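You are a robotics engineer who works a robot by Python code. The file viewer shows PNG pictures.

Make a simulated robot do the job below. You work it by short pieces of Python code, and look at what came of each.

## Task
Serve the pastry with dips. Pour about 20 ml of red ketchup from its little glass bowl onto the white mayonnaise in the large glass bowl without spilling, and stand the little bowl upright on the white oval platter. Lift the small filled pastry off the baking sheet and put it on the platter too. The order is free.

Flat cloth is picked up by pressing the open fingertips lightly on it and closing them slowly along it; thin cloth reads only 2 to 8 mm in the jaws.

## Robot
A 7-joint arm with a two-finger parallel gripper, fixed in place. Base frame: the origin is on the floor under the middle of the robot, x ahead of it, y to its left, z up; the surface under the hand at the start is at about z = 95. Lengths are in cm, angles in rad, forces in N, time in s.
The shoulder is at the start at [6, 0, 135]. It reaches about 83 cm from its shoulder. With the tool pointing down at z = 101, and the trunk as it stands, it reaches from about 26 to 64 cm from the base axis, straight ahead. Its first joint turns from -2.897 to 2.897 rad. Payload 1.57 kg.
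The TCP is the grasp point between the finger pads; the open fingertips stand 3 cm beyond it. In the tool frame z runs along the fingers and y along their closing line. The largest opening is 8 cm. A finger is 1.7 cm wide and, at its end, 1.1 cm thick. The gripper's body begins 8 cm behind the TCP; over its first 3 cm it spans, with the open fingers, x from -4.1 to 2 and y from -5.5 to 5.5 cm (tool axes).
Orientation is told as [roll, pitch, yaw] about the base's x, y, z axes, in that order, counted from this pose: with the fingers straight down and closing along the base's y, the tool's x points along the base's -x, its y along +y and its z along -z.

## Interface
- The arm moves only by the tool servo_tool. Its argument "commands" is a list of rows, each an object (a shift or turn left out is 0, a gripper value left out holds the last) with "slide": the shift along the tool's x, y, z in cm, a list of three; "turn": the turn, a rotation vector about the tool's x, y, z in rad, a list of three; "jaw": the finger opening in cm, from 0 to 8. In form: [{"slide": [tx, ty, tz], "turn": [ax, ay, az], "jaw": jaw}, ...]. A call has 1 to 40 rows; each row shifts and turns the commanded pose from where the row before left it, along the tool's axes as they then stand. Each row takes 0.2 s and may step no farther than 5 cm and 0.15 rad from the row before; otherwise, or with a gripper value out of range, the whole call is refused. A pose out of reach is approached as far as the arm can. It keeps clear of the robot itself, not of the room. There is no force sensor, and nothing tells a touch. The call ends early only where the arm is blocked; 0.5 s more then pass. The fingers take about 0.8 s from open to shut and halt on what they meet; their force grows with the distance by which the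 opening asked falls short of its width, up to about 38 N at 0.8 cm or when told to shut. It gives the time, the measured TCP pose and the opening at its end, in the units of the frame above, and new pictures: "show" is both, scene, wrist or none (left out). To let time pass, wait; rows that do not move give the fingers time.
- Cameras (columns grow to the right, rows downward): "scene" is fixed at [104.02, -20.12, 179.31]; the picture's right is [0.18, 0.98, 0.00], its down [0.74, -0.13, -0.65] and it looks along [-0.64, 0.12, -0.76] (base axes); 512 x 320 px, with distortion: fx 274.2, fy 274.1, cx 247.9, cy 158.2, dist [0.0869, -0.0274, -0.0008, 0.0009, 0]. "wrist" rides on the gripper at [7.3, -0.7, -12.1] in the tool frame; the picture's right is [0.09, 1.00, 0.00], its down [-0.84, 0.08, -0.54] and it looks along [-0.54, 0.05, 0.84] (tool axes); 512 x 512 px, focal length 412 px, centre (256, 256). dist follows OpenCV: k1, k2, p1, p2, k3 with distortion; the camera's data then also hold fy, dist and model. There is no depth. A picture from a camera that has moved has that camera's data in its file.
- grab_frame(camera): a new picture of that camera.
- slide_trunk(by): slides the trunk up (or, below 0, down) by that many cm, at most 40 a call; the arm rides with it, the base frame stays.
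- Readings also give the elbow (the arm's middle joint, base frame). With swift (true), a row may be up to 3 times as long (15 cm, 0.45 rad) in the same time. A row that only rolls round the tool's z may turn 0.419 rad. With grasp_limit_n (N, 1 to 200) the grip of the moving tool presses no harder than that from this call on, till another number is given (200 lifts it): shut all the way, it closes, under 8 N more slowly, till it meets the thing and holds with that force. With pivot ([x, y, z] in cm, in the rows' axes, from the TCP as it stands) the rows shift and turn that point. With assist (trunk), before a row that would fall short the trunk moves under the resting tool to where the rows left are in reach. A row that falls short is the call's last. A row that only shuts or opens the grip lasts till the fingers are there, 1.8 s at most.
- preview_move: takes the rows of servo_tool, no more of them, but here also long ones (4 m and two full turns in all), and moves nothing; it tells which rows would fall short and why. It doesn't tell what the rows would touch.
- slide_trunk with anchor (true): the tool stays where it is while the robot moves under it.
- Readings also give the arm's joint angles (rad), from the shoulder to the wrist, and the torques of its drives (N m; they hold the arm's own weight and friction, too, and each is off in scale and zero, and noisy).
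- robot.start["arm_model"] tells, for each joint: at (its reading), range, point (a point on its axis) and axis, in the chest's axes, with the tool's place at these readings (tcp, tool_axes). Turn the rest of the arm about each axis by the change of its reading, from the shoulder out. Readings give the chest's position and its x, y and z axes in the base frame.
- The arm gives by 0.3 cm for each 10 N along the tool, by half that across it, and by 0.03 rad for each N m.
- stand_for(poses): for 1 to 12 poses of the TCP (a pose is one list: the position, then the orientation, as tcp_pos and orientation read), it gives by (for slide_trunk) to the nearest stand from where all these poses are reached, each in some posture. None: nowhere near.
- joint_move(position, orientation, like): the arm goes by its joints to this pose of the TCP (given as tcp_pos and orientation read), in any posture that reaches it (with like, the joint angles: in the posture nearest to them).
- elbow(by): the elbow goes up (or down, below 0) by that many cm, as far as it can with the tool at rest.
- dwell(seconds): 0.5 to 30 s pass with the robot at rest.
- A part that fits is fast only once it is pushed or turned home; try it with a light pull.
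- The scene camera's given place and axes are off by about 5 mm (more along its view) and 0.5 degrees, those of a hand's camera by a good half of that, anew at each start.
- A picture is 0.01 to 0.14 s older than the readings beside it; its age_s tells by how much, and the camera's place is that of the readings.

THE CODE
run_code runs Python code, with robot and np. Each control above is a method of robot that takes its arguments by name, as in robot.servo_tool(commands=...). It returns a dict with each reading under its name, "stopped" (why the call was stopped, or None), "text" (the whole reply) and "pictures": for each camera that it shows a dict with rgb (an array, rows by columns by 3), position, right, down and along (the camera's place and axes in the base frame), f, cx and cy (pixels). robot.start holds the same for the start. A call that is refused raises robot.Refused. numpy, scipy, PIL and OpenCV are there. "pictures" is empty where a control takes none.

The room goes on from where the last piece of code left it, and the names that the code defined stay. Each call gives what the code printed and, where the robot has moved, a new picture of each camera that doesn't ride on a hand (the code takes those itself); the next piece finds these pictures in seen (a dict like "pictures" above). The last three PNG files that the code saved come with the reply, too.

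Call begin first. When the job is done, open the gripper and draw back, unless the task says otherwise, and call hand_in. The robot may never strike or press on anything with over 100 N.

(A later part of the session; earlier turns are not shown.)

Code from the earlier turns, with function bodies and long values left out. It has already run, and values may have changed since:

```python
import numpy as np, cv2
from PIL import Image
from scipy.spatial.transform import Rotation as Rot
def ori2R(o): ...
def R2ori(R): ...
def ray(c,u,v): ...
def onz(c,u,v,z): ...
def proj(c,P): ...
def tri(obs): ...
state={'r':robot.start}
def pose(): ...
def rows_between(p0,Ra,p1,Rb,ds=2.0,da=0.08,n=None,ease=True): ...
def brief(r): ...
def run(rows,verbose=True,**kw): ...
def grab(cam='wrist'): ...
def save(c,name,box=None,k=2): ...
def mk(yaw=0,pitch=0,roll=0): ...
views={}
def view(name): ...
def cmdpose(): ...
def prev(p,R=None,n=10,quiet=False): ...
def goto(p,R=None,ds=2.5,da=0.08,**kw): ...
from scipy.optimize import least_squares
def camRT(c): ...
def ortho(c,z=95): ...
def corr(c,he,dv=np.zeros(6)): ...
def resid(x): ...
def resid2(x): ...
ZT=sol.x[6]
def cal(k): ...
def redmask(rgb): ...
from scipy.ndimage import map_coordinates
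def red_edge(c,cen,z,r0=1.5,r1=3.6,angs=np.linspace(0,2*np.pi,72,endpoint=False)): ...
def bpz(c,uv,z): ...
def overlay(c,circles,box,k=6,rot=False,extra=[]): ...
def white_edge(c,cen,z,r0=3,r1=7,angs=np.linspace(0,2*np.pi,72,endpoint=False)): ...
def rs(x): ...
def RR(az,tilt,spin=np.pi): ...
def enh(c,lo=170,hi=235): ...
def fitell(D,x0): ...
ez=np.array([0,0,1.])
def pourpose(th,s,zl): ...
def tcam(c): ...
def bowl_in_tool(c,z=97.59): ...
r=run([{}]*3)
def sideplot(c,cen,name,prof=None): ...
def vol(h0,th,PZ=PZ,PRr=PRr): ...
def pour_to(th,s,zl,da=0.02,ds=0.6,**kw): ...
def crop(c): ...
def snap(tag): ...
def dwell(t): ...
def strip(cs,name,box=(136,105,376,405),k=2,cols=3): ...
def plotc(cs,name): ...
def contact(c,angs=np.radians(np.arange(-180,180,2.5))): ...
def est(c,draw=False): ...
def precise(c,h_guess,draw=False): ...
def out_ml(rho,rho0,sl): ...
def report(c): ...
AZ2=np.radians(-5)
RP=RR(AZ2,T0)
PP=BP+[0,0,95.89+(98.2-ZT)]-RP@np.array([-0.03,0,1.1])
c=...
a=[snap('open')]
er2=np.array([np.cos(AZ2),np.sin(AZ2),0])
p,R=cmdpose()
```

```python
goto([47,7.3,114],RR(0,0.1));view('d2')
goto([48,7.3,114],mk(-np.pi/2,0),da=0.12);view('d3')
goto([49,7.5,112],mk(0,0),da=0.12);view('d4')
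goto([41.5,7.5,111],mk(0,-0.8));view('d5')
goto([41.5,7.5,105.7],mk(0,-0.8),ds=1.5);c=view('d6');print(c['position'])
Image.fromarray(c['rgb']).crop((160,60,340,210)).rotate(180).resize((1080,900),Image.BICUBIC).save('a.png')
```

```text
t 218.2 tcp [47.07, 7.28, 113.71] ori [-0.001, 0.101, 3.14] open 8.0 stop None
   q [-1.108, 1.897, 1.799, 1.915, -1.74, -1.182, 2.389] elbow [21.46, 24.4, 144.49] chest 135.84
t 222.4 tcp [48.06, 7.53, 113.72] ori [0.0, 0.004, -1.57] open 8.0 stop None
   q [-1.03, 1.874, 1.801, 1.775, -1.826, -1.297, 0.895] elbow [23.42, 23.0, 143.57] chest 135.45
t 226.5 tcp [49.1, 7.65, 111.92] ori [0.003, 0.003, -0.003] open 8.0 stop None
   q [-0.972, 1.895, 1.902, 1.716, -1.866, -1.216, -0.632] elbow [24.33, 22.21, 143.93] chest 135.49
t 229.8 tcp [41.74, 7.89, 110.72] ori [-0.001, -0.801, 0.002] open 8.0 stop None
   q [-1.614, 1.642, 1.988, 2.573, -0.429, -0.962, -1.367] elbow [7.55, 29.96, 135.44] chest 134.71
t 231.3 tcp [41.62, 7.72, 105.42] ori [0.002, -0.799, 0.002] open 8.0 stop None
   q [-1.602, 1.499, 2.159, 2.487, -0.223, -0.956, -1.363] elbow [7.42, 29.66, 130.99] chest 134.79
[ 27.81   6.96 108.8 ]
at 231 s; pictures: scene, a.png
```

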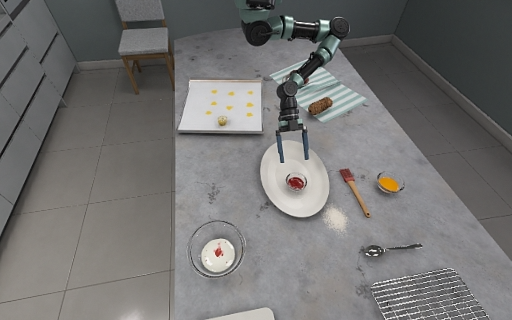

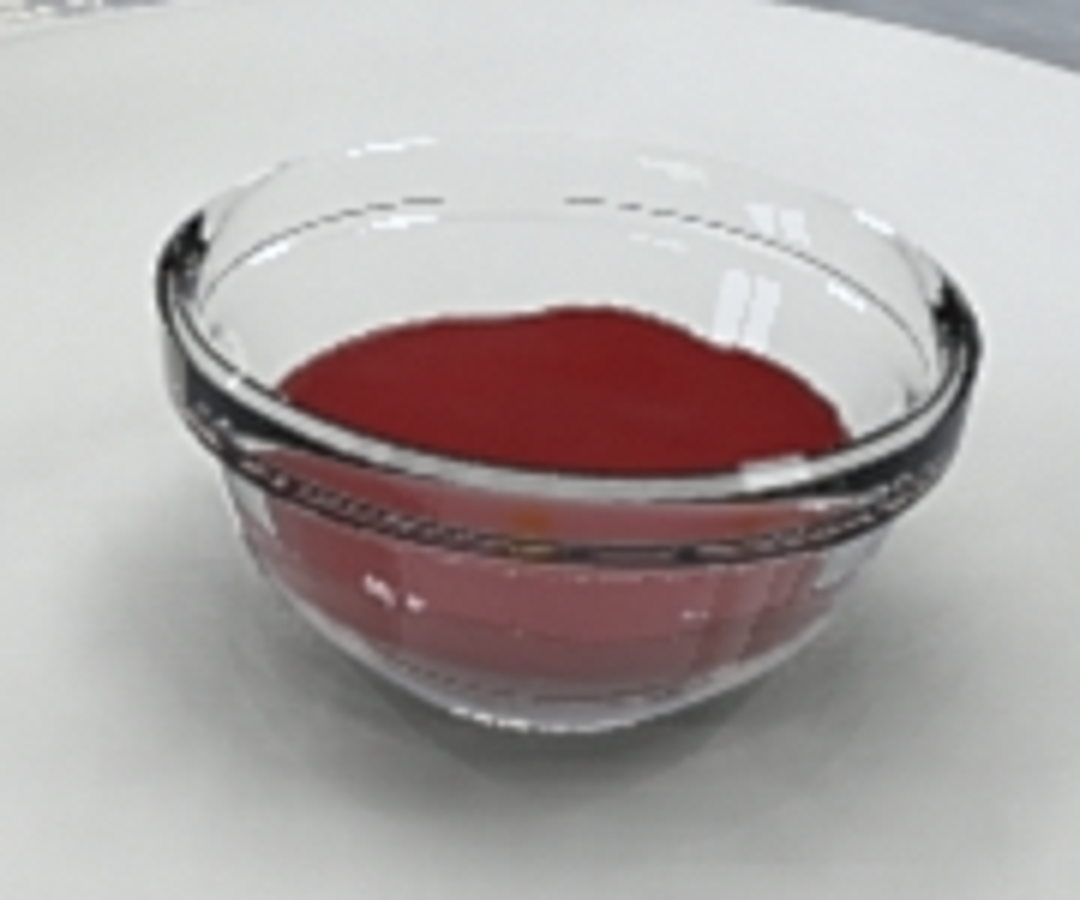

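```python
def rimfit(c,cen,zb):
    # outer silhouette of the rim in a top view
    g=c['rgb'].astype(float).mean(2);pts=[]
    for a in np.linspace(0,2*np.pi,90,endpoint=False):
        rr=np.linspace(4.6,3.4,120);uv=proj(c,np.c_[cen[0]+rr*np.cos(a),cen[1]+rr*np.sin(a),np.full(120,zb+3.4)])
        v=map_coordinates(g,[uv[:,1],uv[:,0]],order=1);i=np.argmax(v<np.median(v[:15])-25)
        if i>15: pts.append(uv[i])
    P=bpz(c,np.array(pts),zb+3.4)[:,:2]
    return least_squares(lambda x:np.linalg.norm(P-x[:2],axis=1)-x[2],[*cen,3.8],loss='cauchy',f_scale=0.03).x
ZP=95.75
cs=[rimfit(cal(k),(49.3,7.2),ZP) for k in('d1','d2','d3','d4')];print(np.array(cs));BC=np.mean(cs,0)[:2]
def side(k,cen,zb,levels,box):
    cir=[((*cen,zb+3.55,3.8),(0,0,255)),((*cen,zb+2.85,3.8),(0,160,255))]+[((*cen,zb+h,3.17-0.3*(2.53-h)),col) for h,col in levels]
    return overlay(cal(k),cir,box,7,True)
lv=[(2.53,(0,255,0)),(1.85,(255,255,0))]
Image.fromarray(side('k4',(50.8,-18.33),ZT,lv,(165,75,325,200))).save('a.png')
Image.fromarray(side('d6',BC,ZP,lv,(165,75,325,200))).save('b.png')
```

```text
[[49.22  7.26  3.9 ]
 [49.43  7.29  3.88]
 [49.5   7.34  3.89]
 [49.43  7.21  3.91]]
at 231 s; pictures: a.png, b.png
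```

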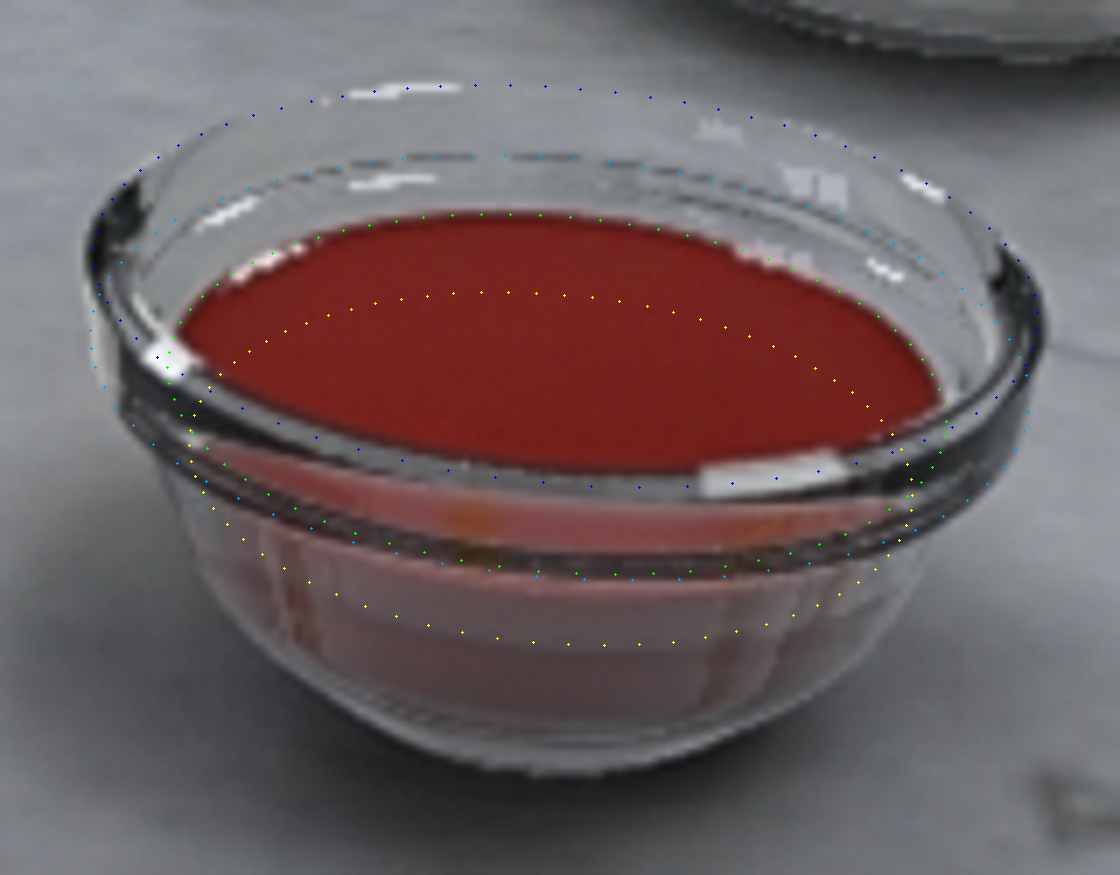

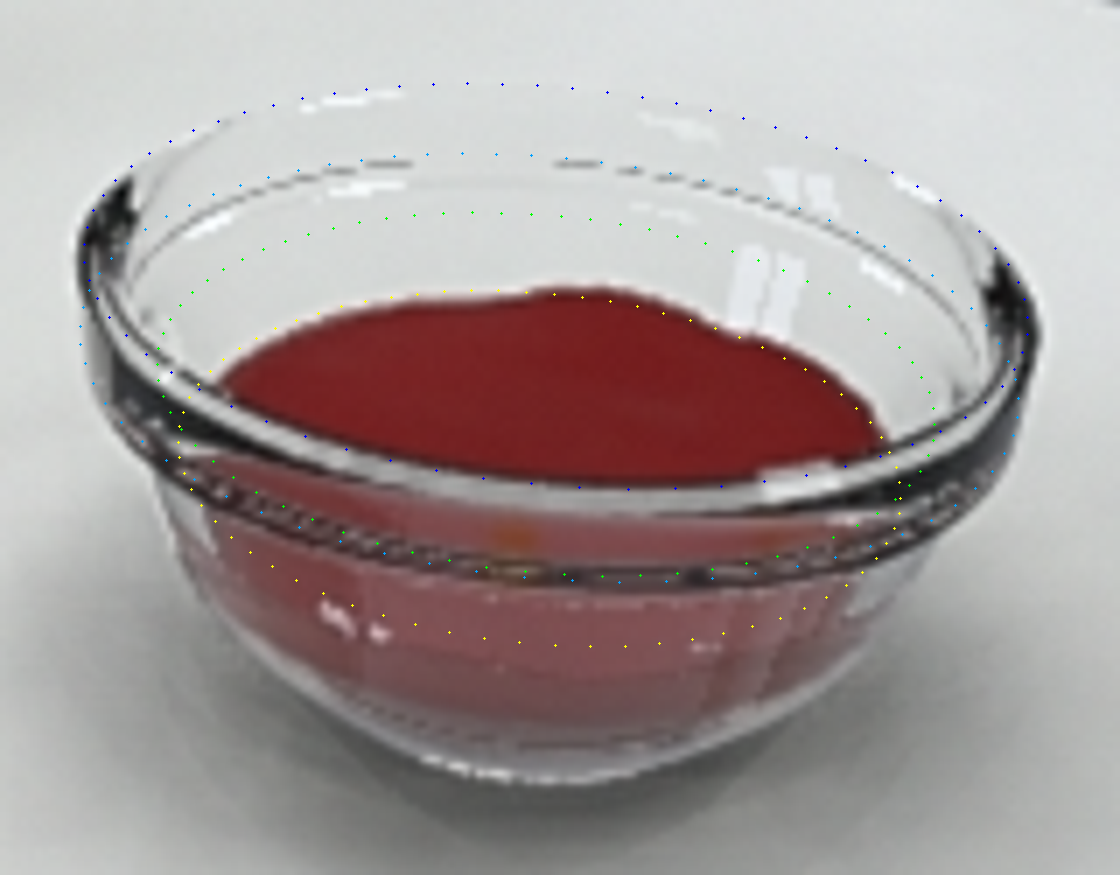

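```python
goto([41.5,7.5,112],mk(0,-0.8))
goto([42,-5,114],mk(0,0))
r=robot.slide_trunk(by=18,anchor=True);state['r']=r;brief(r);state['cmd']=None
for yaw in (0,-0.8,-1.57):
    print(yaw);prev([30,-18,112],mk(yaw,0));prev([12,-16,112],mk(yaw,0));print(robot.stand_for(poses=[[10.5,-14.8,99,0,0,yaw],[10.5,-14.8,110,0,0,yaw]])['text'])
```

```text
would fall short: row 8, 10 (row 8: joint 4 at its end (1 is at the shoulder); short by 0.7 cm and 0.0 rad; the last pose is in reach with the trunk moved by 5.0 cm; with assist the robot looks for a place from which the rows are in reach)
Traceback (most recent call last):
  File "code41", line 2, in <module>
    goto([41.5,7.5,112],mk(0,-0.8))
    ~~~~^^^^^^^^^^^^^^^^^^^^^^^^^^^
  File "code5", line 20, in goto
    if not prev(p,R,quiet=True): raise Exception('not reachable')
                                 ^^^^^^^^^^^^^^^^^^^^^^^^^^^^^^^^
Exception: not reachable
at 231 s; pictures: scene
```

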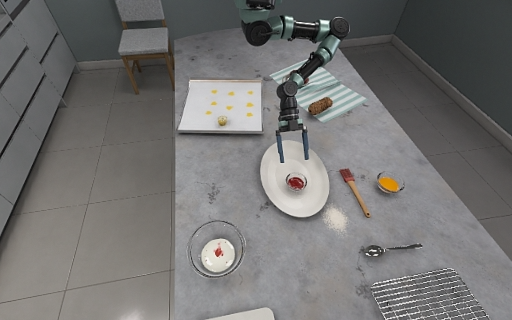

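```python
r=robot.slide_trunk(by=12);state['r']=r;brief(r);state['cmd']=None
goto([42,-5,116],mk(0,0))
r=robot.slide_trunk(by=6,anchor=True);state['r']=r;brief(r);state['cmd']=None
for yaw in (0,-0.8,-1.57):
    print(yaw);prev([30,-18,112],mk(yaw,0));prev([12,-16,112],mk(yaw,0));print(robot.stand_for(poses=[[10.5,-14.8,99,0,0,yaw],[10.5,-14.8,110,0,0,yaw]])['text'])
```

```text
t 233.4 tcp [41.6, 7.64, 117.53] ori [0.002, -0.799, 0.002] open 8.0 stop None
   q [-1.602, 1.494, 2.161, 2.485, -0.222, -0.958, -1.361] elbow [7.46, 29.8, 143.11] chest 146.89
t 236.4 tcp [41.92, -4.88, 116.01] ori [0.006, -0.001, 0.0] open 8.0 stop None
   q [-0.853, 1.567, 1.833, 2.014, -1.449, -1.34, -1.176] elbow [27.86, 20.71, 146.05] chest 146.69
t 238.0 tcp [41.96, -4.91, 115.87] ori [0.004, -0.003, -0.002] open 8.0 stop None
   q [-0.826, 1.47, 1.958, 1.941, -1.319, -1.255, -1.175] elbow [28.13, 20.21, 148.59] chest 152.72
0
every row is in reach
every row is in reach
by: 0.0
-0.8
every row is in reach
every row is in reach
by: 0.0
-1.57
every row is in reach
every row is in reach
by: 0.0
at 238 s; pictures: scene
```

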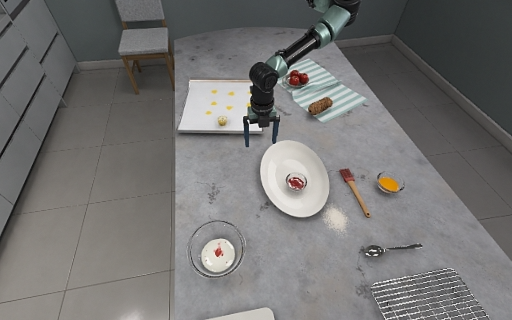

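```python
goto([30,-18,113],mk(-0.4,0))
goto([12,-15.5,110],mk(-0.8,0));save(view('y1'),'a.png')
goto([11,-15,108],mk(-1.57,0));save(view('y2'),'b.png')
```

```text
t 240.7 tcp [29.81, -17.97, 113.02] ori [0.001, 0.001, -0.398] open 8.0 stop None
   q [-0.466, 1.344, 2.042, 2.128, -1.115, -1.311, -1.377] elbow [33.03, 10.75, 144.58] chest 152.67
t 243.4 tcp [11.78, -15.47, 110.25] ori [-0.004, -0.001, -0.8] open 8.0 stop None
   q [-0.298, 1.173, 2.405, 2.45, -0.674, -1.431, -1.595] elbow [32.07, 6.0, 139.1] chest 152.84
t 246.4 tcp [10.92, -14.94, 108.1] ori [-0.001, -0.003, -1.567] open 8.0 stop None
   q [-0.059, 1.3, 2.499, 2.405, -0.654, -1.241, -1.077] elbow [34.47, 0.15, 142.71] chest 152.85
at 246 s; pictures: scene, a.png, b.png
```

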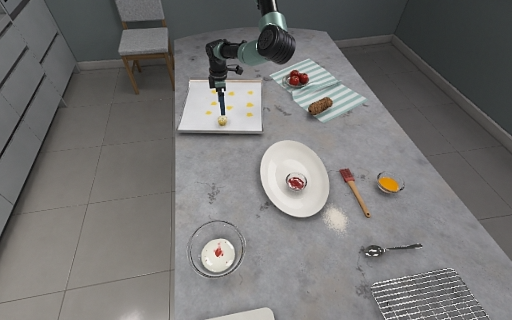

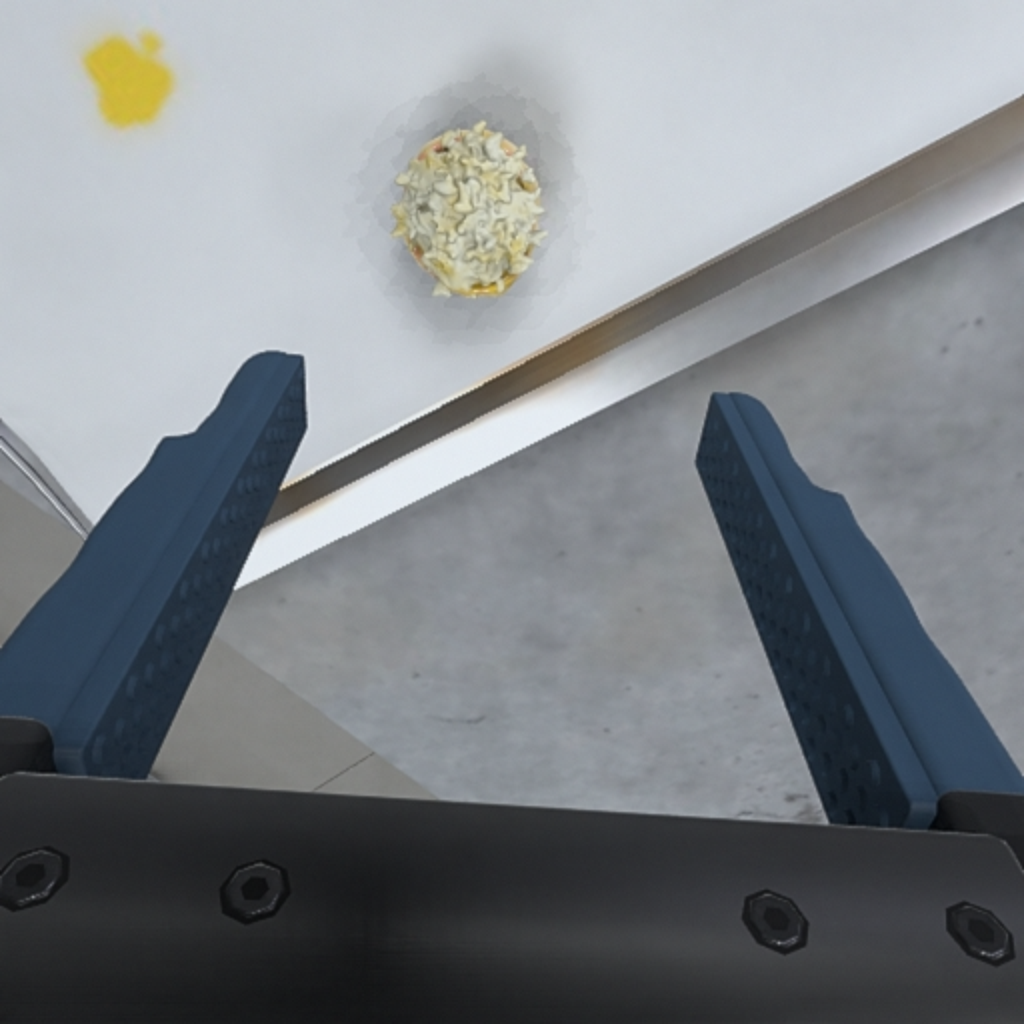

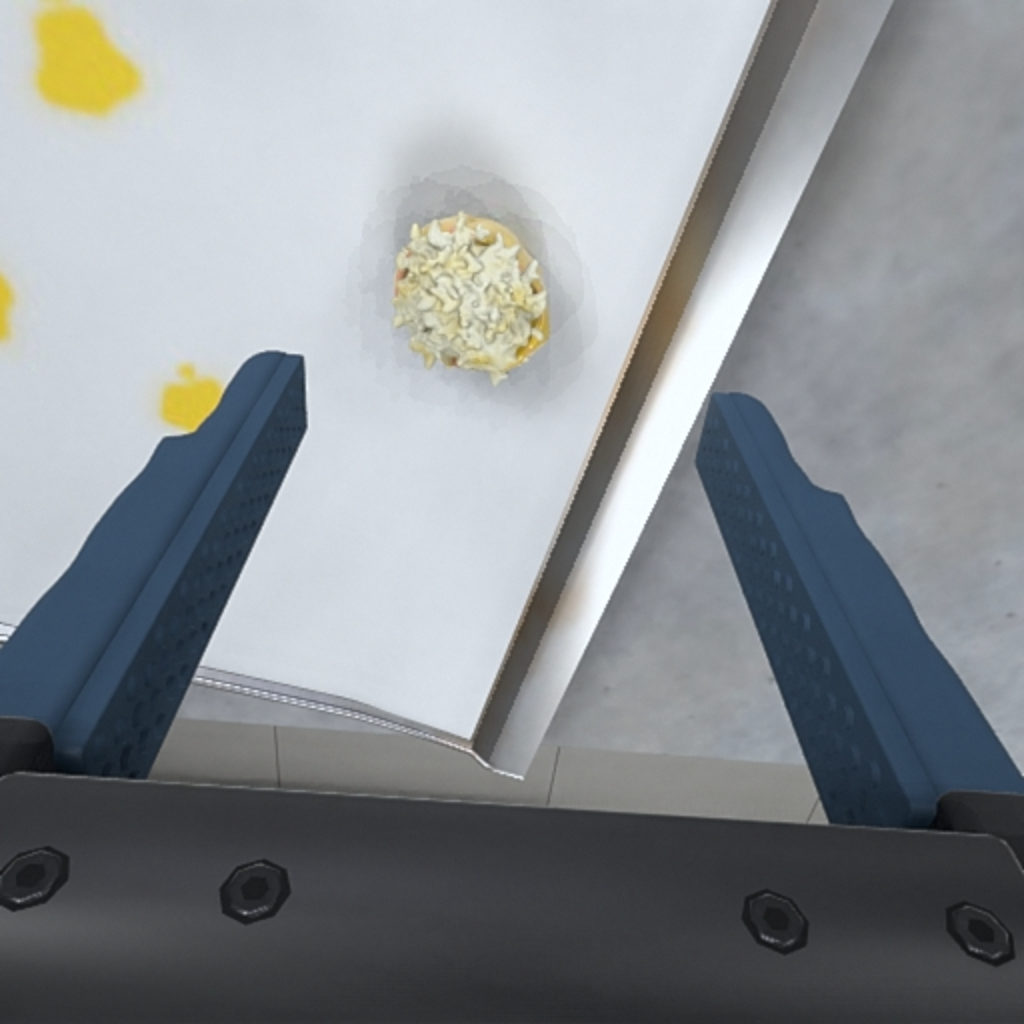

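```python
goto([20,-16,110],mk(-2.6,0),da=0.1);view('y3')
Rv=RR(np.radians(-15),-0.7)
goto([18.5,-17,107],Rv);c=view('y4');print(c['position'])
Image.fromarray(c['rgb']).rotate(180).resize((1024,1024),Image.BICUBIC).save('b.png');save(views['y3'],'a.png')
```

```text
t 249.9 tcp [20.0, -15.99, 110.07] ori [0.002, 0.002, -2.599] open 8.0 stop None
   q [-0.119, 1.571, 2.443, 2.314, -0.888, -0.972, 0.183] elbow [36.02, 1.52, 151.21] chest 153.47
t 254.2 tcp [18.49, -17.09, 107.04] ori [0.002, -0.7, 2.88] open 8.0 stop None
   q [-0.182, 1.274, 2.285, 1.672, -1.901, -1.14, 2.063] elbow [34.03, 2.97, 143.06] chest 153.76
[ 31.61 -19.72 111.79]
at 254 s; pictures: scene, b.png, a.png
```

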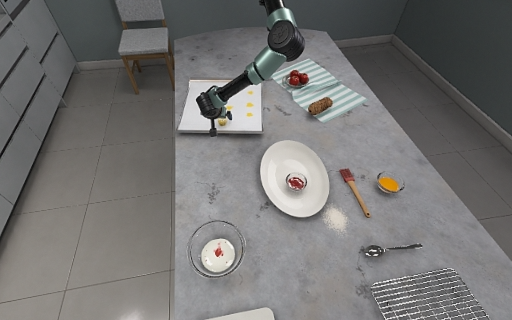

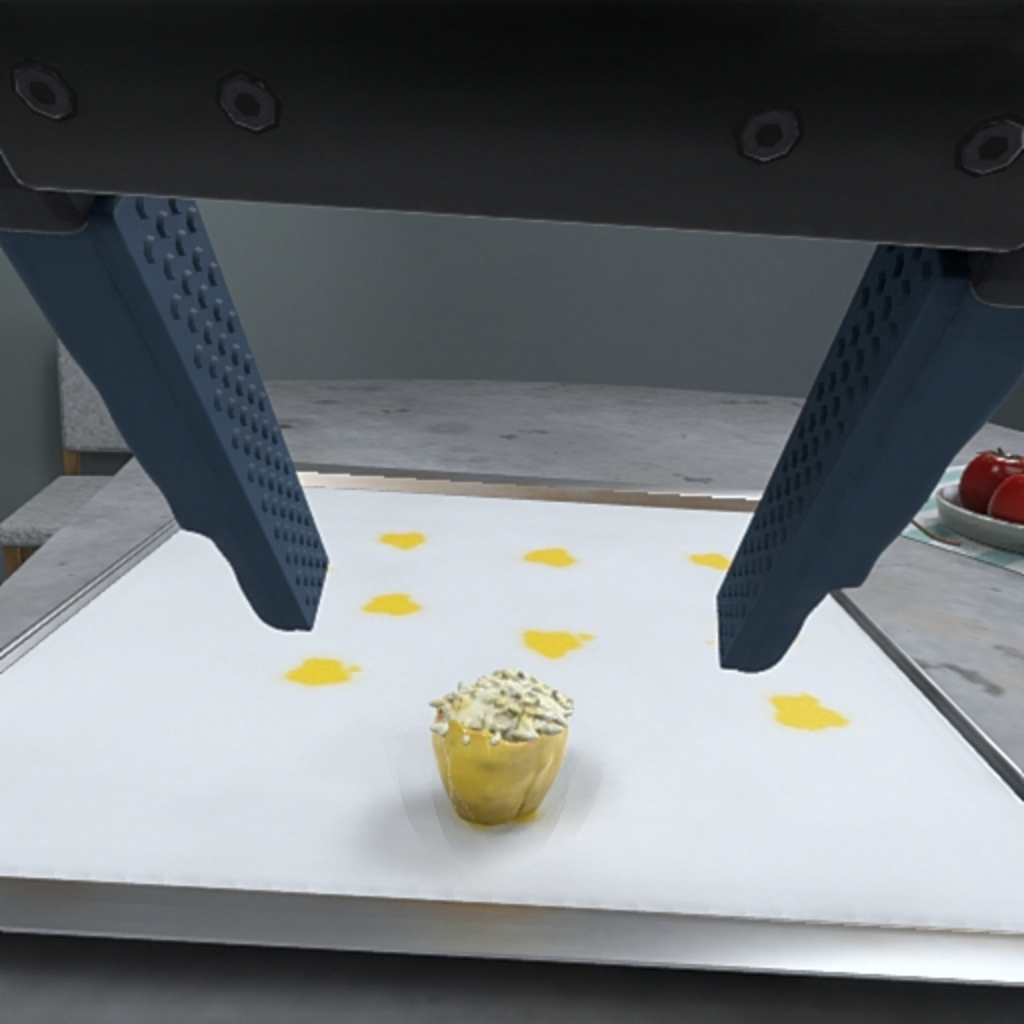

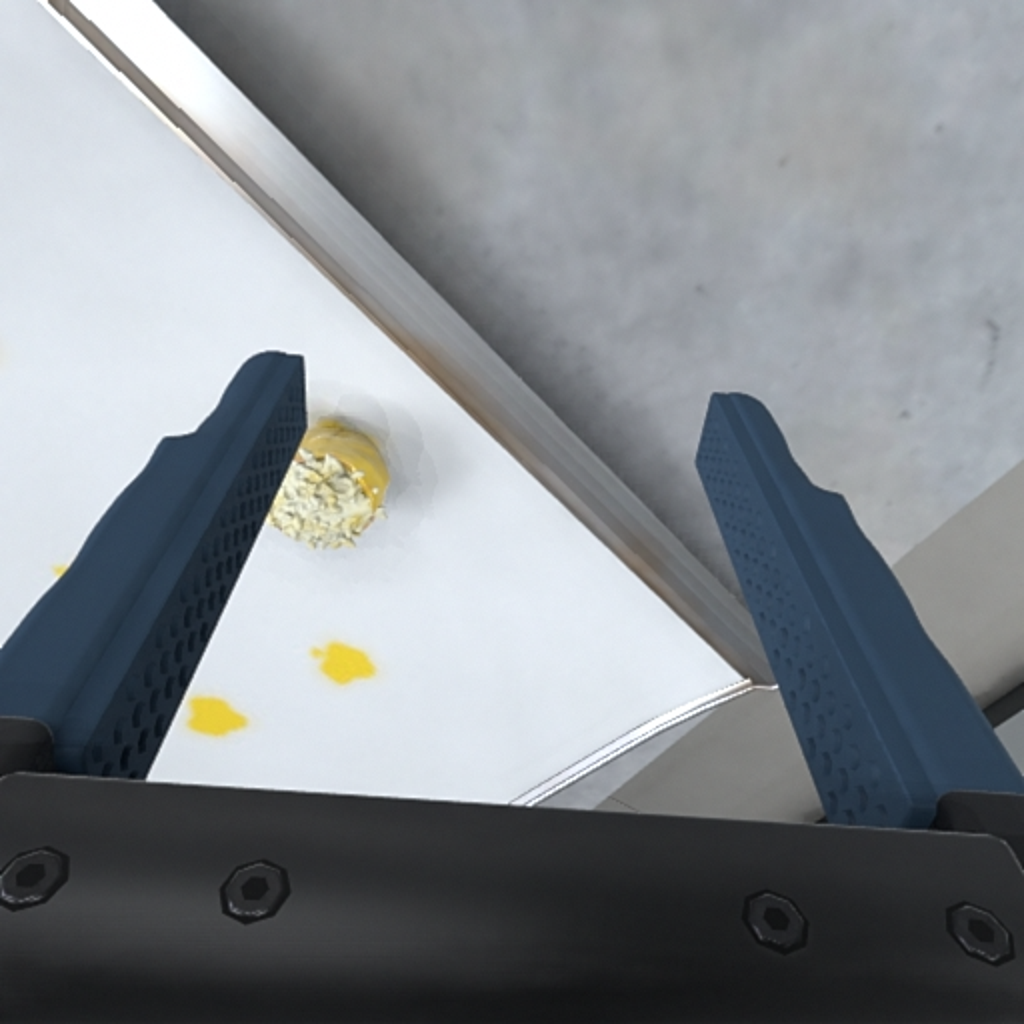

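```python
def T(*obs): 
    X,e=tri([(cal(k),u/2-.5,v/2-.5) for k,u,v in obs]);print(X,e);return X
dot=T(('y1',150,42),('y2',186,371),('y3',316,652),('y4',669,356))
top=T(('y1',470,210),('y2',470,297),('y4',521,311))
ZS=dot[2]
# visual hull
def sil(k):
    f=views[k]['rgb'].astype(float);m=((f[...,0]+f[...,1])/2-f[...,2]>12).astype(np.uint8)
    m=cv2.morphologyEx(m,cv2.MORPH_CLOSE,np.ones((5,5),np.uint8));n,l=cv2.connectedComponents(m)
    u,v=proj(cal(k),top-[0,0,0.7])[0].astype(int);mm=(l==l[v,u]).astype(np.uint8)
    cs,_=cv2.findContours(mm,cv2.RETR_EXTERNAL,cv2.CHAIN_APPROX_NONE);cv2.drawContours(mm,cs,-1,1,-1);return mm
SIL={k:sil(k) for k in('y1','y2','y4')}
xx,yy=np.meshgrid(np.arange(-3.5,3.5,.05)+top[0],np.arange(-3.5,3.5,.05)+top[1])
for z in np.arange(ZS,ZS+5.5,0.5):
    P=np.c_[xx.ravel(),yy.ravel(),np.full(xx.size,z)];ok=np.ones(len(P),bool)
    for k,m in SIL.items():
        uv=np.clip(np.round(proj(cal(k),P)).astype(int),0,511);ok&=m[uv[:,1],uv[:,0]]>0
    if ok.sum()>5:
        Q=P[ok,:2];w_,V=np.linalg.eigh(np.cov(Q.T));print(round(z,2),Q.mean(0),'axes',4*np.sqrt(w_),'major dir',round(np.degrees(np.arctan2(V[1,1],V[0,1]))))
print('edge',bpz(cal('y2'),np.array([(770,10),(475,738),(888,10),(525,775)])/2,ZS+0.8))
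T(('y2',522,777),('y3',777,686))
```

```text
[  0.46 -19.69  95.28] [array([-0.1,  1.3]), array([-0.2, -0. ]), array([-1.,  0.]), array([ 0.3, -0.4])]
[  9.64 -15.14  98.44] [array([0.4, 2.1]), array([-2.2, -0.5]), array([-0.6, -0.5])]
95.28 [  9.41 -15.35] axes [3.28 3.84] major dir -159
95.78 [  9.66 -15.37] axes [3.54 4.38] major dir -179
96.28 [  9.79 -15.42] axes [3.75 4.74] major dir 168
96.78 [  9.81 -15.43] axes [4.  4.8] major dir 162
97.28 [  9.81 -15.4 ] axes [4.16 4.79] major dir 153
97.78 [  9.79 -15.35] axes [4.2  4.75] major dir 143
98.28 [  9.76 -15.27] axes [4.16 4.65] major dir 137
98.78 [  9.84 -15.15] axes [3.79 4.44] major dir 135
99.28 [ 10.19 -15.18] axes [3.19 3.63] major dir 114
99.78 [ 10.57 -15.25] axes [2.29 2.9 ] major dir 92
100.28 [ 10.94 -15.29] axes [1.34 1.9 ] major dir 84
edge [[ 16.82  -7.74  96.08]
 [ 11.38 -35.5   96.08]
 [ 19.81  -7.44  96.08]
 [ 13.81 -37.68  96.08]]
[ 13.27 -34.5   98.8 ] [array([-0.2,  0.4]), array([-0.2, -0.4])]
at 254 s; pictures: none, as the robot has not moved
```

```python
goto([20,-16,110],mk(-2.6,0))
goto([15,-16,110],mk(-1.57,0),da=0.1)
RY=mk(-0.72,0)
goto([9.75,-15.3,106.5],RY,ds=1.5);run([{'jaw':6.8},{},{}]);c=view('y5')
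def ell(cen,z,a,b,ang):
    t=np.linspace(0,2*np.pi,50);u=np.array([np.cos(ang),np.sin(ang)]);v=np.array([-u[1],u[0]])
    return np.c_[cen+np.outer(a*np.cos(t),u)+np.outer(b*np.sin(t),v),np.full(50,z)]
Image.fromarray(overlay(cal('y5'),[],(106,50,406,350),3,False,[(ell(np.array([9.75,-15.3]),98.2,2.33,2.07,np.radians(140)),(0,0,255))])).save('a.png')
```

```text
t 258.2 tcp [19.85, -16.03, 110.12] ori [0.0, -0.006, -2.604] open 8.0 stop None
   q [-0.283, 1.422, 2.358, 2.313, -0.878, -1.136, 0.356] elbow [34.7, 6.26, 147.13] chest 153.56
t 261.5 tcp [15.1, -15.79, 110.18] ori [0.001, -0.004, -1.574] open 8.0 stop None
   q [-0.487, 1.091, 2.358, 2.391, -0.677, -1.475, -0.576] elbow [29.52, 10.15, 138.02] chest 153.5
t 264.9 tcp [9.81, -15.28, 106.69] ori [-0.001, -0.004, -0.724] open 8.0 stop None
   q [-0.614, 0.871, 2.564, 2.344, -0.426, -1.559, -1.401] elbow [24.56, 10.68, 132.11] chest 153.48
t 266.6 tcp [9.81, -15.28, 106.7] ori [-0.003, -0.004, -0.722] open 6.79 stop None
   q [-0.616, 0.871, 2.562, 2.344, -0.429, -1.559, -1.401] elbow [23.99, 10.98, 132.08] chest 153.48
at 267 s; pictures: scene, a.png
```

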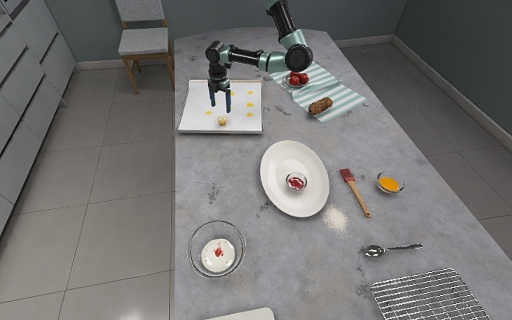

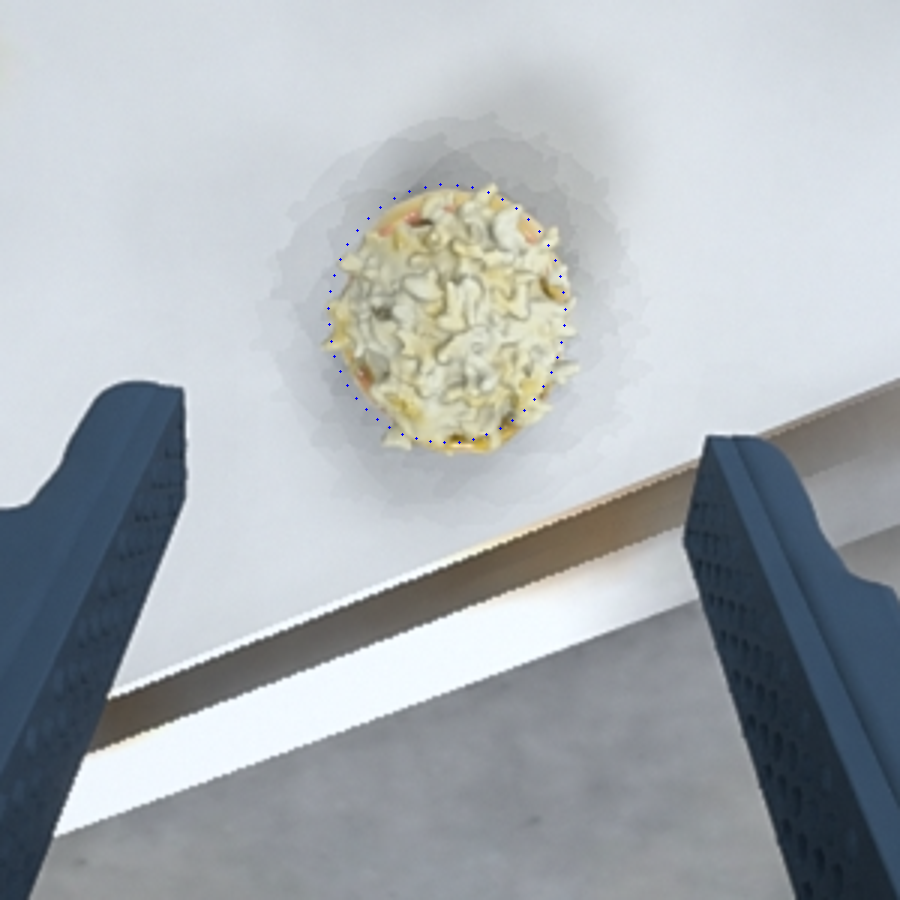

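```python
PY=np.array([9.85,-15.3,99.3])
goto(PY+[0,0,3],RY,ds=1.0);a=[snap('+3')]
goto(PY,RY,ds=0.7);a.append(snap('0'));print(state['r']['joint torques'])
strip(a,'a.png',box=(106,60,406,360),k=3,cols=2)
```

```text
t 269.4 tcp [9.82, -15.51, 102.45] ori [0.003, 0.003, -0.722] open 6.79 stop None
   q [-0.272, 1.004, 2.559, 2.197, -0.504, -1.314, -1.669] elbow [29.23, 4.66, 135.31] chest 153.46
would fall short: row 1, 6, 10 (row 1: joint 3 at its end (1 is at the shoulder); short by 0.4 cm and 0.0 rad; another posture of the arm reaches the last pose; with assist the robot looks for a place from which the rows are in reach)
Traceback (most recent call last):
  File "code47", line 4, in <module>
    goto(PY,RY,ds=0.7);a.append(snap('0'));print(state['r']['joint torques'])
    ~~~~^^^^^^^^^^^^^^
  File "code5", line 20, in goto
    if not prev(p,R,quiet=True): raise Exception('not reachable')
                                 ^^^^^^^^^^^^^^^^^^^^^^^^^^^^^^^^
Exception: not reachable
at 269 s; pictures: scene
```

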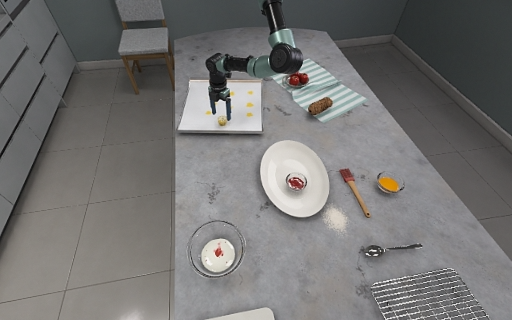

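```python
AM=robot.start['arm_model'];QA=np.array(AM['at']);QR=np.array(AM['range'])
def fk(q,cz):
    R=np.eye(3);t=np.zeros(3);pts=[]
    for i in range(7):
        p=np.array(AM['point'][i]);ax=np.array(AM['axis'][i]);pts.append(R@p+t+[0,0,cz])
        Ri=Rot.from_rotvec(ax/np.linalg.norm(ax)*(q[i]-QA[i])).as_matrix();t=t+R@(p-Ri@p);R=R@Ri
    return R@np.array(AM['tcp'])+t+[0,0,cz],R@np.array(AM['tool_axes']).T,pts
qn=np.array(state['r']['joint angles']);print(fk(qn,153.46)[0])
def ik(p,R,cz,q0,q1):
    def rs(q):
        a,b,_=fk(q,cz);return np.r_[a-p,30*Rot.from_matrix(b.T@R).as_rotvec(),10*(q[0]-q1)]
    f=least_squares(rs,q0);return f.x,f.cost
for cz in (153.5,148,144):
    for z in (106,99.3):
        for q1 in (-0.9,-0.5,-0.2,0.1,0.4):
            q,cst=ik(np.array([9.85,-15.3,z]),RY,cz,qn,q1)
            if cst<0.01: print(cz,z,q,'elbow',fk(q,cz)[2][3],'margin %.2f'%np.min(np.r_[q-QR[:,0],QR[:,1]-q]))
```

```text
[  9.81 -15.47 102.47]
153.5 106 [-0.9   0.75  2.66  2.32 -0.32 -1.63 -1.17] elbow [ 18.53  13.55 129.66] margin -0.10
153.5 106 [-0.5   0.93  2.54  2.32 -0.47 -1.49 -1.49] elbow [ 26.56   9.29 133.5 ] margin 0.02
153.5 106 [-0.2   1.11  2.52  2.32 -0.56 -1.34 -1.77] elbow [ 31.57   3.39 137.88] margin 0.05
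153.5 106 [ 0.1   1.3   2.56  2.32 -0.62 -1.15 -2.07] elbow [ 33.93  -4.47 143.06] margin 0.00
153.5 106 [ 0.4   1.48  2.66  2.32 -0.61 -0.95 -2.39] elbow [ 32.73 -12.82 147.99] margin -0.09
153.5 99.3 [-0.9   0.71  2.72  2.09 -0.27 -1.43 -1.15] elbow [ 17.81  12.89 128.93] margin -0.15
153.5 99.3 [-0.5   0.86  2.62  2.09 -0.4  -1.32 -1.46] elbow [ 25.08   8.71 131.84] margin -0.05
153.5 99.3 [-0.2   1.    2.6   2.09 -0.48 -1.2  -1.72] elbow [ 29.63   3.2  135.05] margin -0.03
153.5 99.3 [ 0.1   1.15  2.64  2.09 -0.53 -1.06 -2.02] elbow [ 32.04  -4.08 138.86] margin -0.07
153.5 99.3 [ 0.4   1.29  2.72  2.09 -0.53 -0.89 -2.34] elbow [ 31.4  -12.09 142.65] margin -0.15
148 106 [-0.9   0.73  2.59  2.48 -0.37 -1.82 -1.18] elbow [ 18.52  13.22 123.96] margin -0.02
148 106 [-0.5   0.95  2.44  2.48 -0.55 -1.65 -1.52] elbow [ 27.19   9.36 128.7 ] margin 0.08
148 106 [-0.2   1.18  2.42  2.48 -0.67 -1.45 -1.8 ] elbow [ 32.75   3.38 134.5 ] margin 0.08
148 106 [ 0.1   1.43  2.47  2.48 -0.72 -1.2  -2.1 ] elbow [ 35.02  -4.81 141.37] margin 0.08
148 106 [ 0.4   1.64  2.58  2.48 -0.7  -0.96 -2.42] elbow [ 33.11 -13.2  147.58] margin -0.02
148 99.3 [-0.9   0.74  2.67  2.28 -0.31 -1.59 -1.17] elbow [ 18.45  13.5  124.09] margin -0.11
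148 99.3 [-0.5   0.92  2.56  2.28 -0.45 -1.46 -1.49] elbow [ 26.35   9.22 127.75] margin 0.01
148 99.3 [-0.2   1.09  2.54  2.28 -0.55 -1.32 -1.76] elbow [ 31.27   3.37 131.89] margin 0.03
148 99.3 [ 0.1   1.27  2.58  2.28 -0.6  -1.13 -2.06] elbow [ 33.64  -4.4  136.78] margin -0.01
148 99.3 [ 0.4   1.44  2.67  2.28 -0.59 -0.94 -2.38] elbow [ 32.55 -12.71 141.48] margin -0.11
144 106 [-0.9   0.68  2.51  2.59 -0.42 -1.98 -1.18] elbow [ 17.95  12.19 119.14] margin -0.03
144 106 [-0.5   0.94  2.34  2.59 -0.63 -1.79 -1.53] elbow [ 27.14   9.08 124.51] margin -0.03
144 106 [-0.2   1.22  2.31  2.59 -0.77 -1.53 -1.82] elbow [ 33.38   3.27 131.79] margin -0.03
144 106 [ 0.1   1.53  2.37  2.59 -0.83 -1.23 -2.12] elbow [ 35.52  -5.08 140.57] margin -0.03
144 106 [ 0.4   1.78  2.51  2.59 -0.8  -0.94 -2.43] elbow [ 32.79 -13.27 147.97] margin -0.03
144 99.3 [-0.9   0.75  2.63  2.41 -0.35 -1.72 -1.18] elbow [ 18.61  13.5  120.17] margin -0.06
144 99.3 [-0.5   0.94  2.5   2.41 -0.51 -1.57 -1.51] elbow [ 26.96   9.38 124.46] margin 0.07
144 99.3 [-0.2   1.15  2.47  2.41 -0.61 -1.39 -1.78] elbow [ 32.21   3.4  129.49] margin 0.09
144 99.3 [ 0.1   1.36  2.52  2.41 -0.67 -1.18 -2.08] elbow [ 34.54  -4.64 135.44] margin 0.05
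144 99.3 [ 0.4   1.56  2.62  2.41 -0.65 -0.96 -2.4 ] elbow [ 33.02 -13.05 140.97] margin -0.06
at 269 s; pictures: none, as the robot has not moved
```

```python
def trunk(by,anchor=False):
    r=robot.slide_trunk(by=by,anchor=anchor);state['r']=r;brief(r);state['cmd']=None;return r
trunk(2);trunk(-9,True);trunk(-2)
goto(PY+[0,0,2.2],RY,ds=0.7);a=[snap('+2')]
goto(PY,RY,ds=0.7);a.append(snap('0'));print(state['r']['joint torques'])
strip(a,'a.png',box=(106,60,406,360),k=3,cols=2)
```

```text
t 270.4 tcp [9.83, -15.36, 104.38] ori [0.003, 0.003, -0.722] open 6.79 stop None
   q [-0.26, 1.009, 2.56, 2.194, -0.506, -1.306, -1.679] elbow [29.82, 4.77, 137.55] chest 155.56
t 272.3 tcp [9.79, -15.41, 104.48] ori [0.002, 0.002, -0.721] open 6.79 stop None
   q [-0.281, 1.103, 2.41, 2.475, -0.642, -1.515, -1.712] elbow [31.4, 5.24, 131.14] chest 146.66
t 273.2 tcp [9.68, -15.46, 102.52] ori [0.002, 0.003, -0.721] open 6.79 stop None
   q [-0.279, 1.103, 2.409, 2.477, -0.646, -1.518, -1.714] elbow [31.46, 5.24, 129.17] chest 144.61
t 273.9 tcp [10.01, -15.16, 101.55] ori [-0.003, 0.0, -0.721] open 6.79 stop None
   q [-0.295, 1.107, 2.443, 2.452, -0.613, -1.477, -1.703] elbow [31.23, 5.52, 129.22] chest 144.62
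t 275.3 tcp [9.91, -15.43, 99.36] ori [-0.006, 0.001, -0.723] open 6.79 stop None
   q [-0.293, 1.084, 2.485, 2.388, -0.574, -1.428, -1.691] elbow [30.98, 5.57, 128.51] chest 144.62
[-0.41, 3.6, -3.2, 3.56, -0.01, 0.01, -0.07]
at 275 s; pictures: scene, a.png
```

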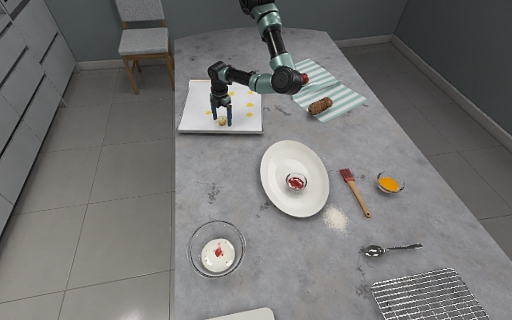

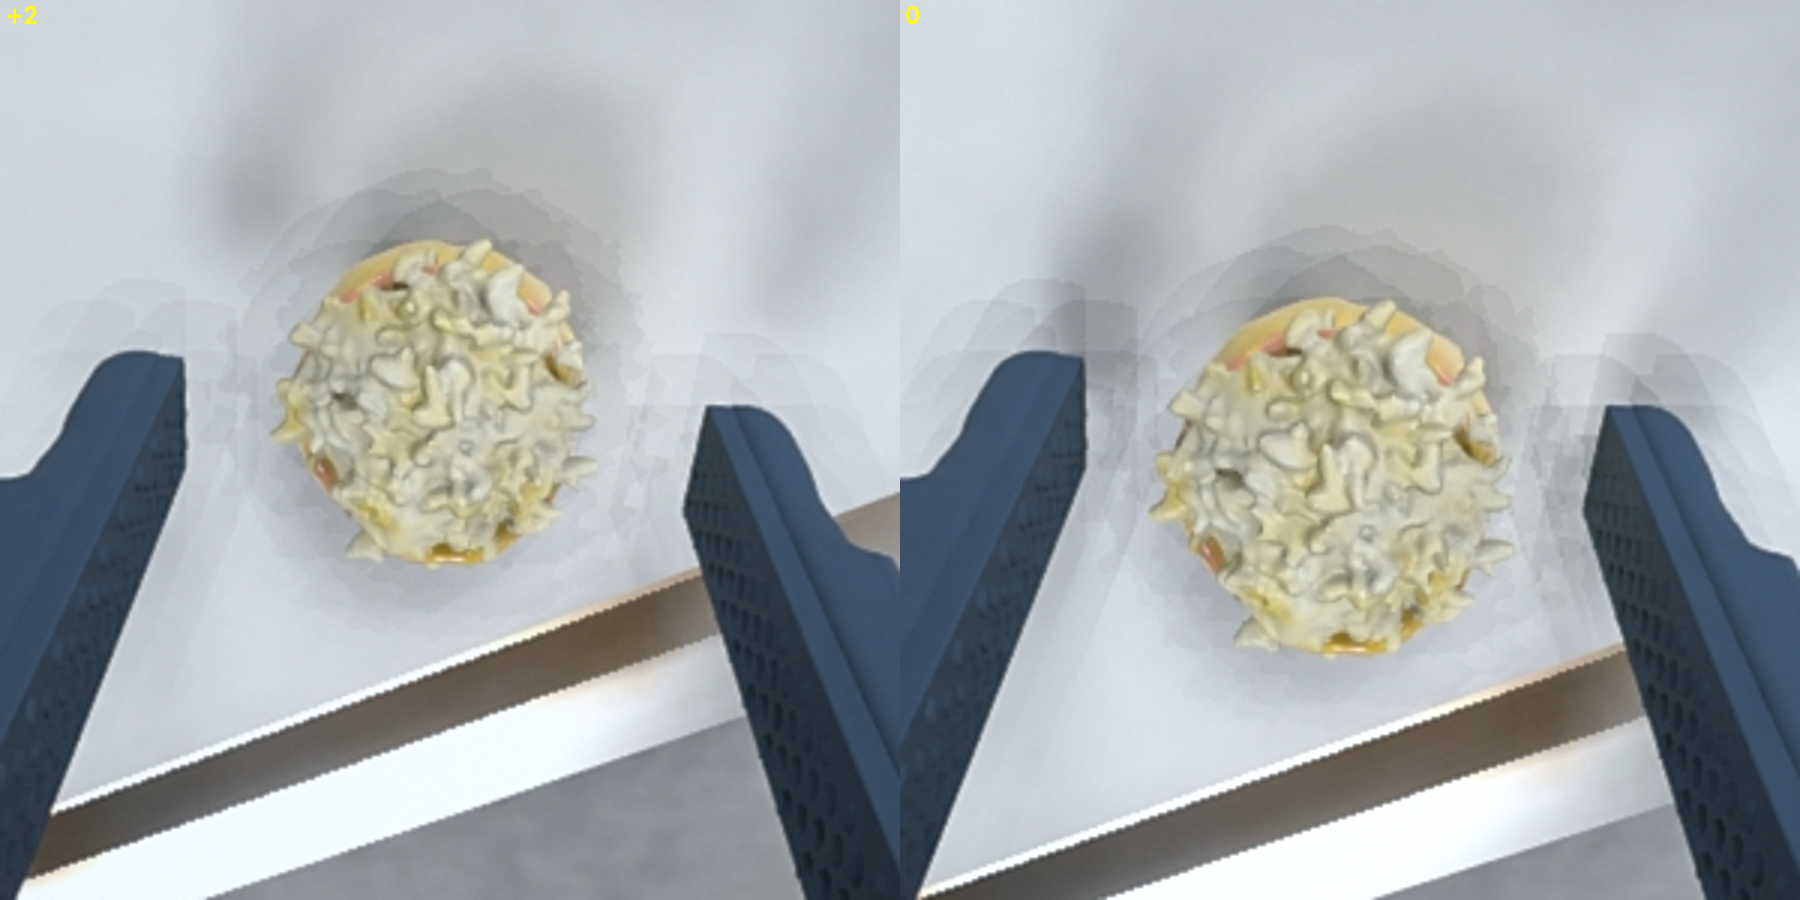

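```python
run([{'jaw':5.2},{},{}],grasp_limit_n=4)
run([{'jaw':0}],grasp_limit_n=4);run([{}]*4);a=[snap('closed')];PGY=pose()
trunk(2);a.append(snap('+2'))
strip(a,'a.png',box=(106,60,406,360),k=3,cols=2)
```

```text
t 277.1 tcp [9.9, -15.43, 99.35] ori [-0.006, 0.001, -0.723] open 5.18 stop None
   q [-0.293, 1.084, 2.485, 2.388, -0.574, -1.428, -1.691] elbow [30.98, 5.57, 128.51] chest 144.62
t 279.6 tcp [9.89, -15.44, 99.32] ori [-0.006, 0.001, -0.723] open 2.44 stop None
   q [-0.293, 1.084, 2.487, 2.388, -0.574, -1.426, -1.691] elbow [30.98, 5.57, 128.51] chest 144.62
t 280.6 tcp [9.89, -15.44, 99.35] ori [-0.006, 0.001, -0.723] open 2.11 stop None
   q [-0.293, 1.084, 2.485, 2.388, -0.574, -1.428, -1.691] elbow [30.98, 5.57, 128.51] chest 144.62
t 281.5 tcp [9.91, -15.22, 101.36] ori [-0.006, 0.001, -0.723] open 1.75 stop None
   q [-0.284, 1.093, 2.482, 2.395, -0.581, -1.429, -1.702] elbow [30.91, 5.35, 130.28] chest 146.33
at 282 s; pictures: scene, a.png
```

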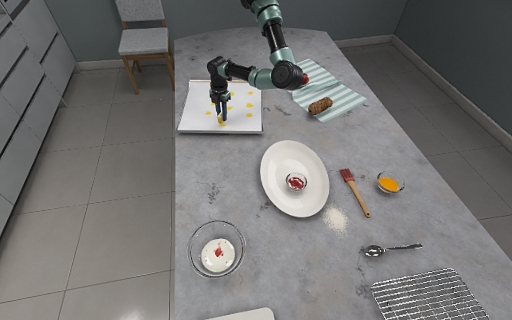

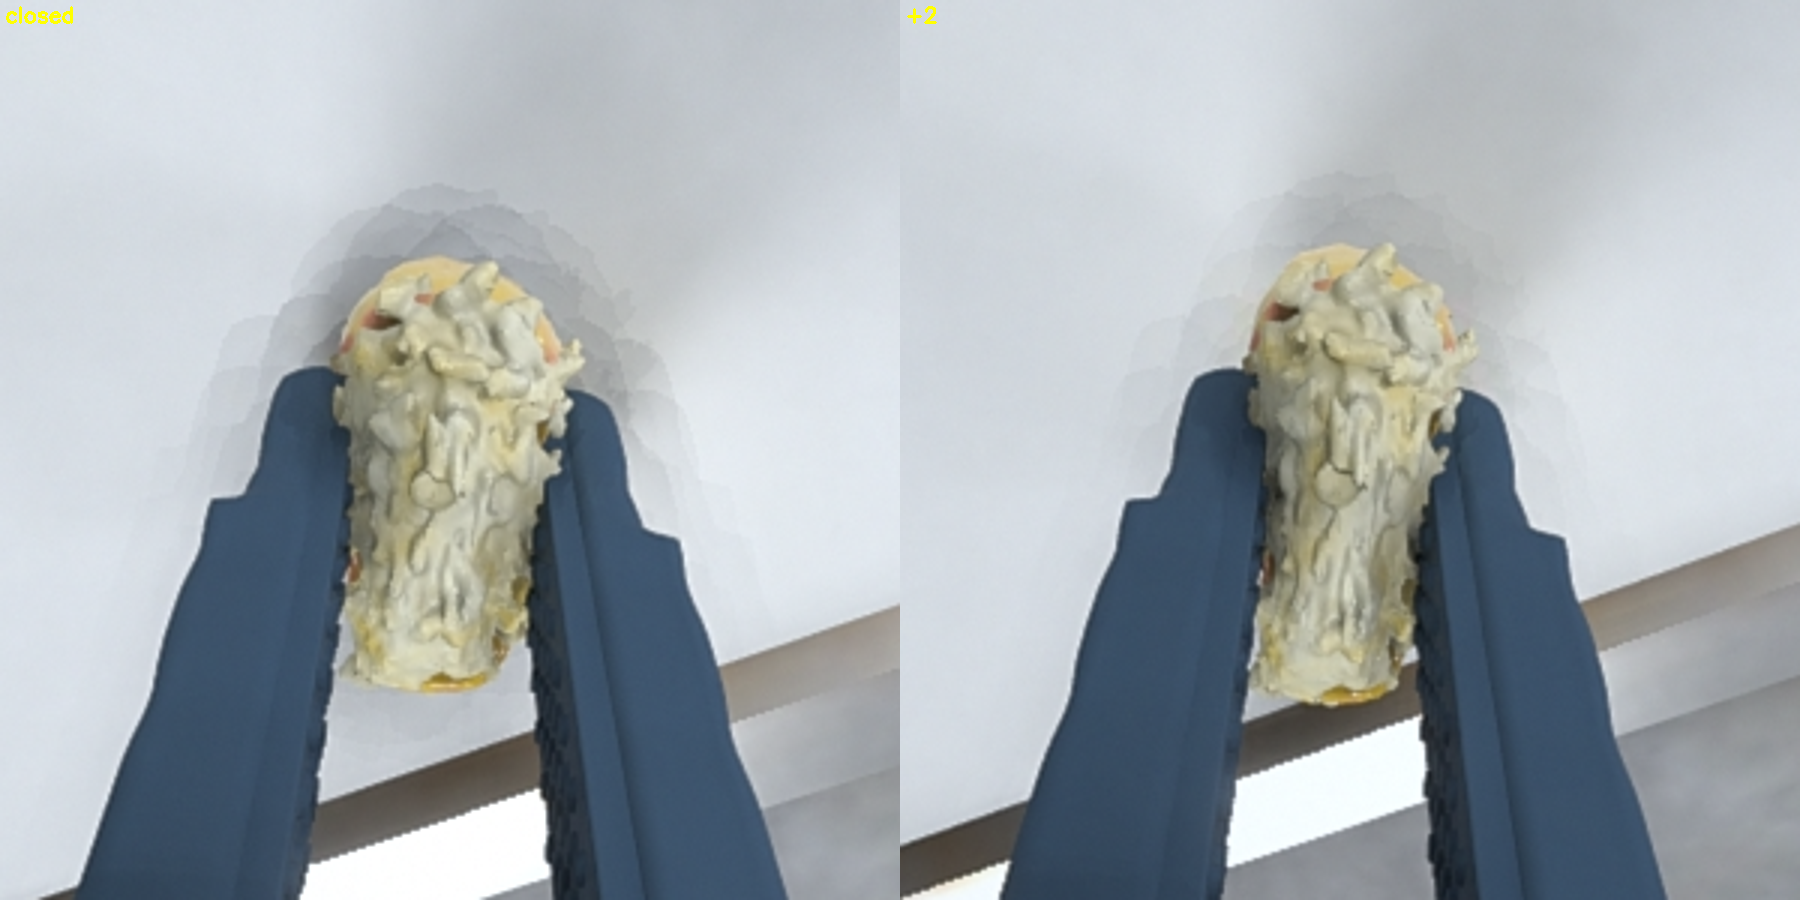

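```python
r=run([{'slide':[0,0,1.0]},{'slide':[0,0,0.9]},{},{'jaw':3.0},{'jaw':4.5},{'jaw':6.5},{},{}],grasp_limit_n=1);state['cmd']=None
a=[snap('open')];dwell(2);a.append(snap('+2s'));dwell(5);a.append(snap('+7s'))
strip(a,'a.png',box=(106,60,406,360),k=2,cols=3)
```

```text
t 283.8 tcp [9.98, -15.32, 99.35] ori [-0.004, 0.0, -0.723] open 6.48 stop None
   q [-0.283, 1.07, 2.515, 2.334, -0.55, -1.386, -1.689] elbow [30.61, 5.3, 129.83] chest 146.33
at 291 s; pictures: scene, a.png
```

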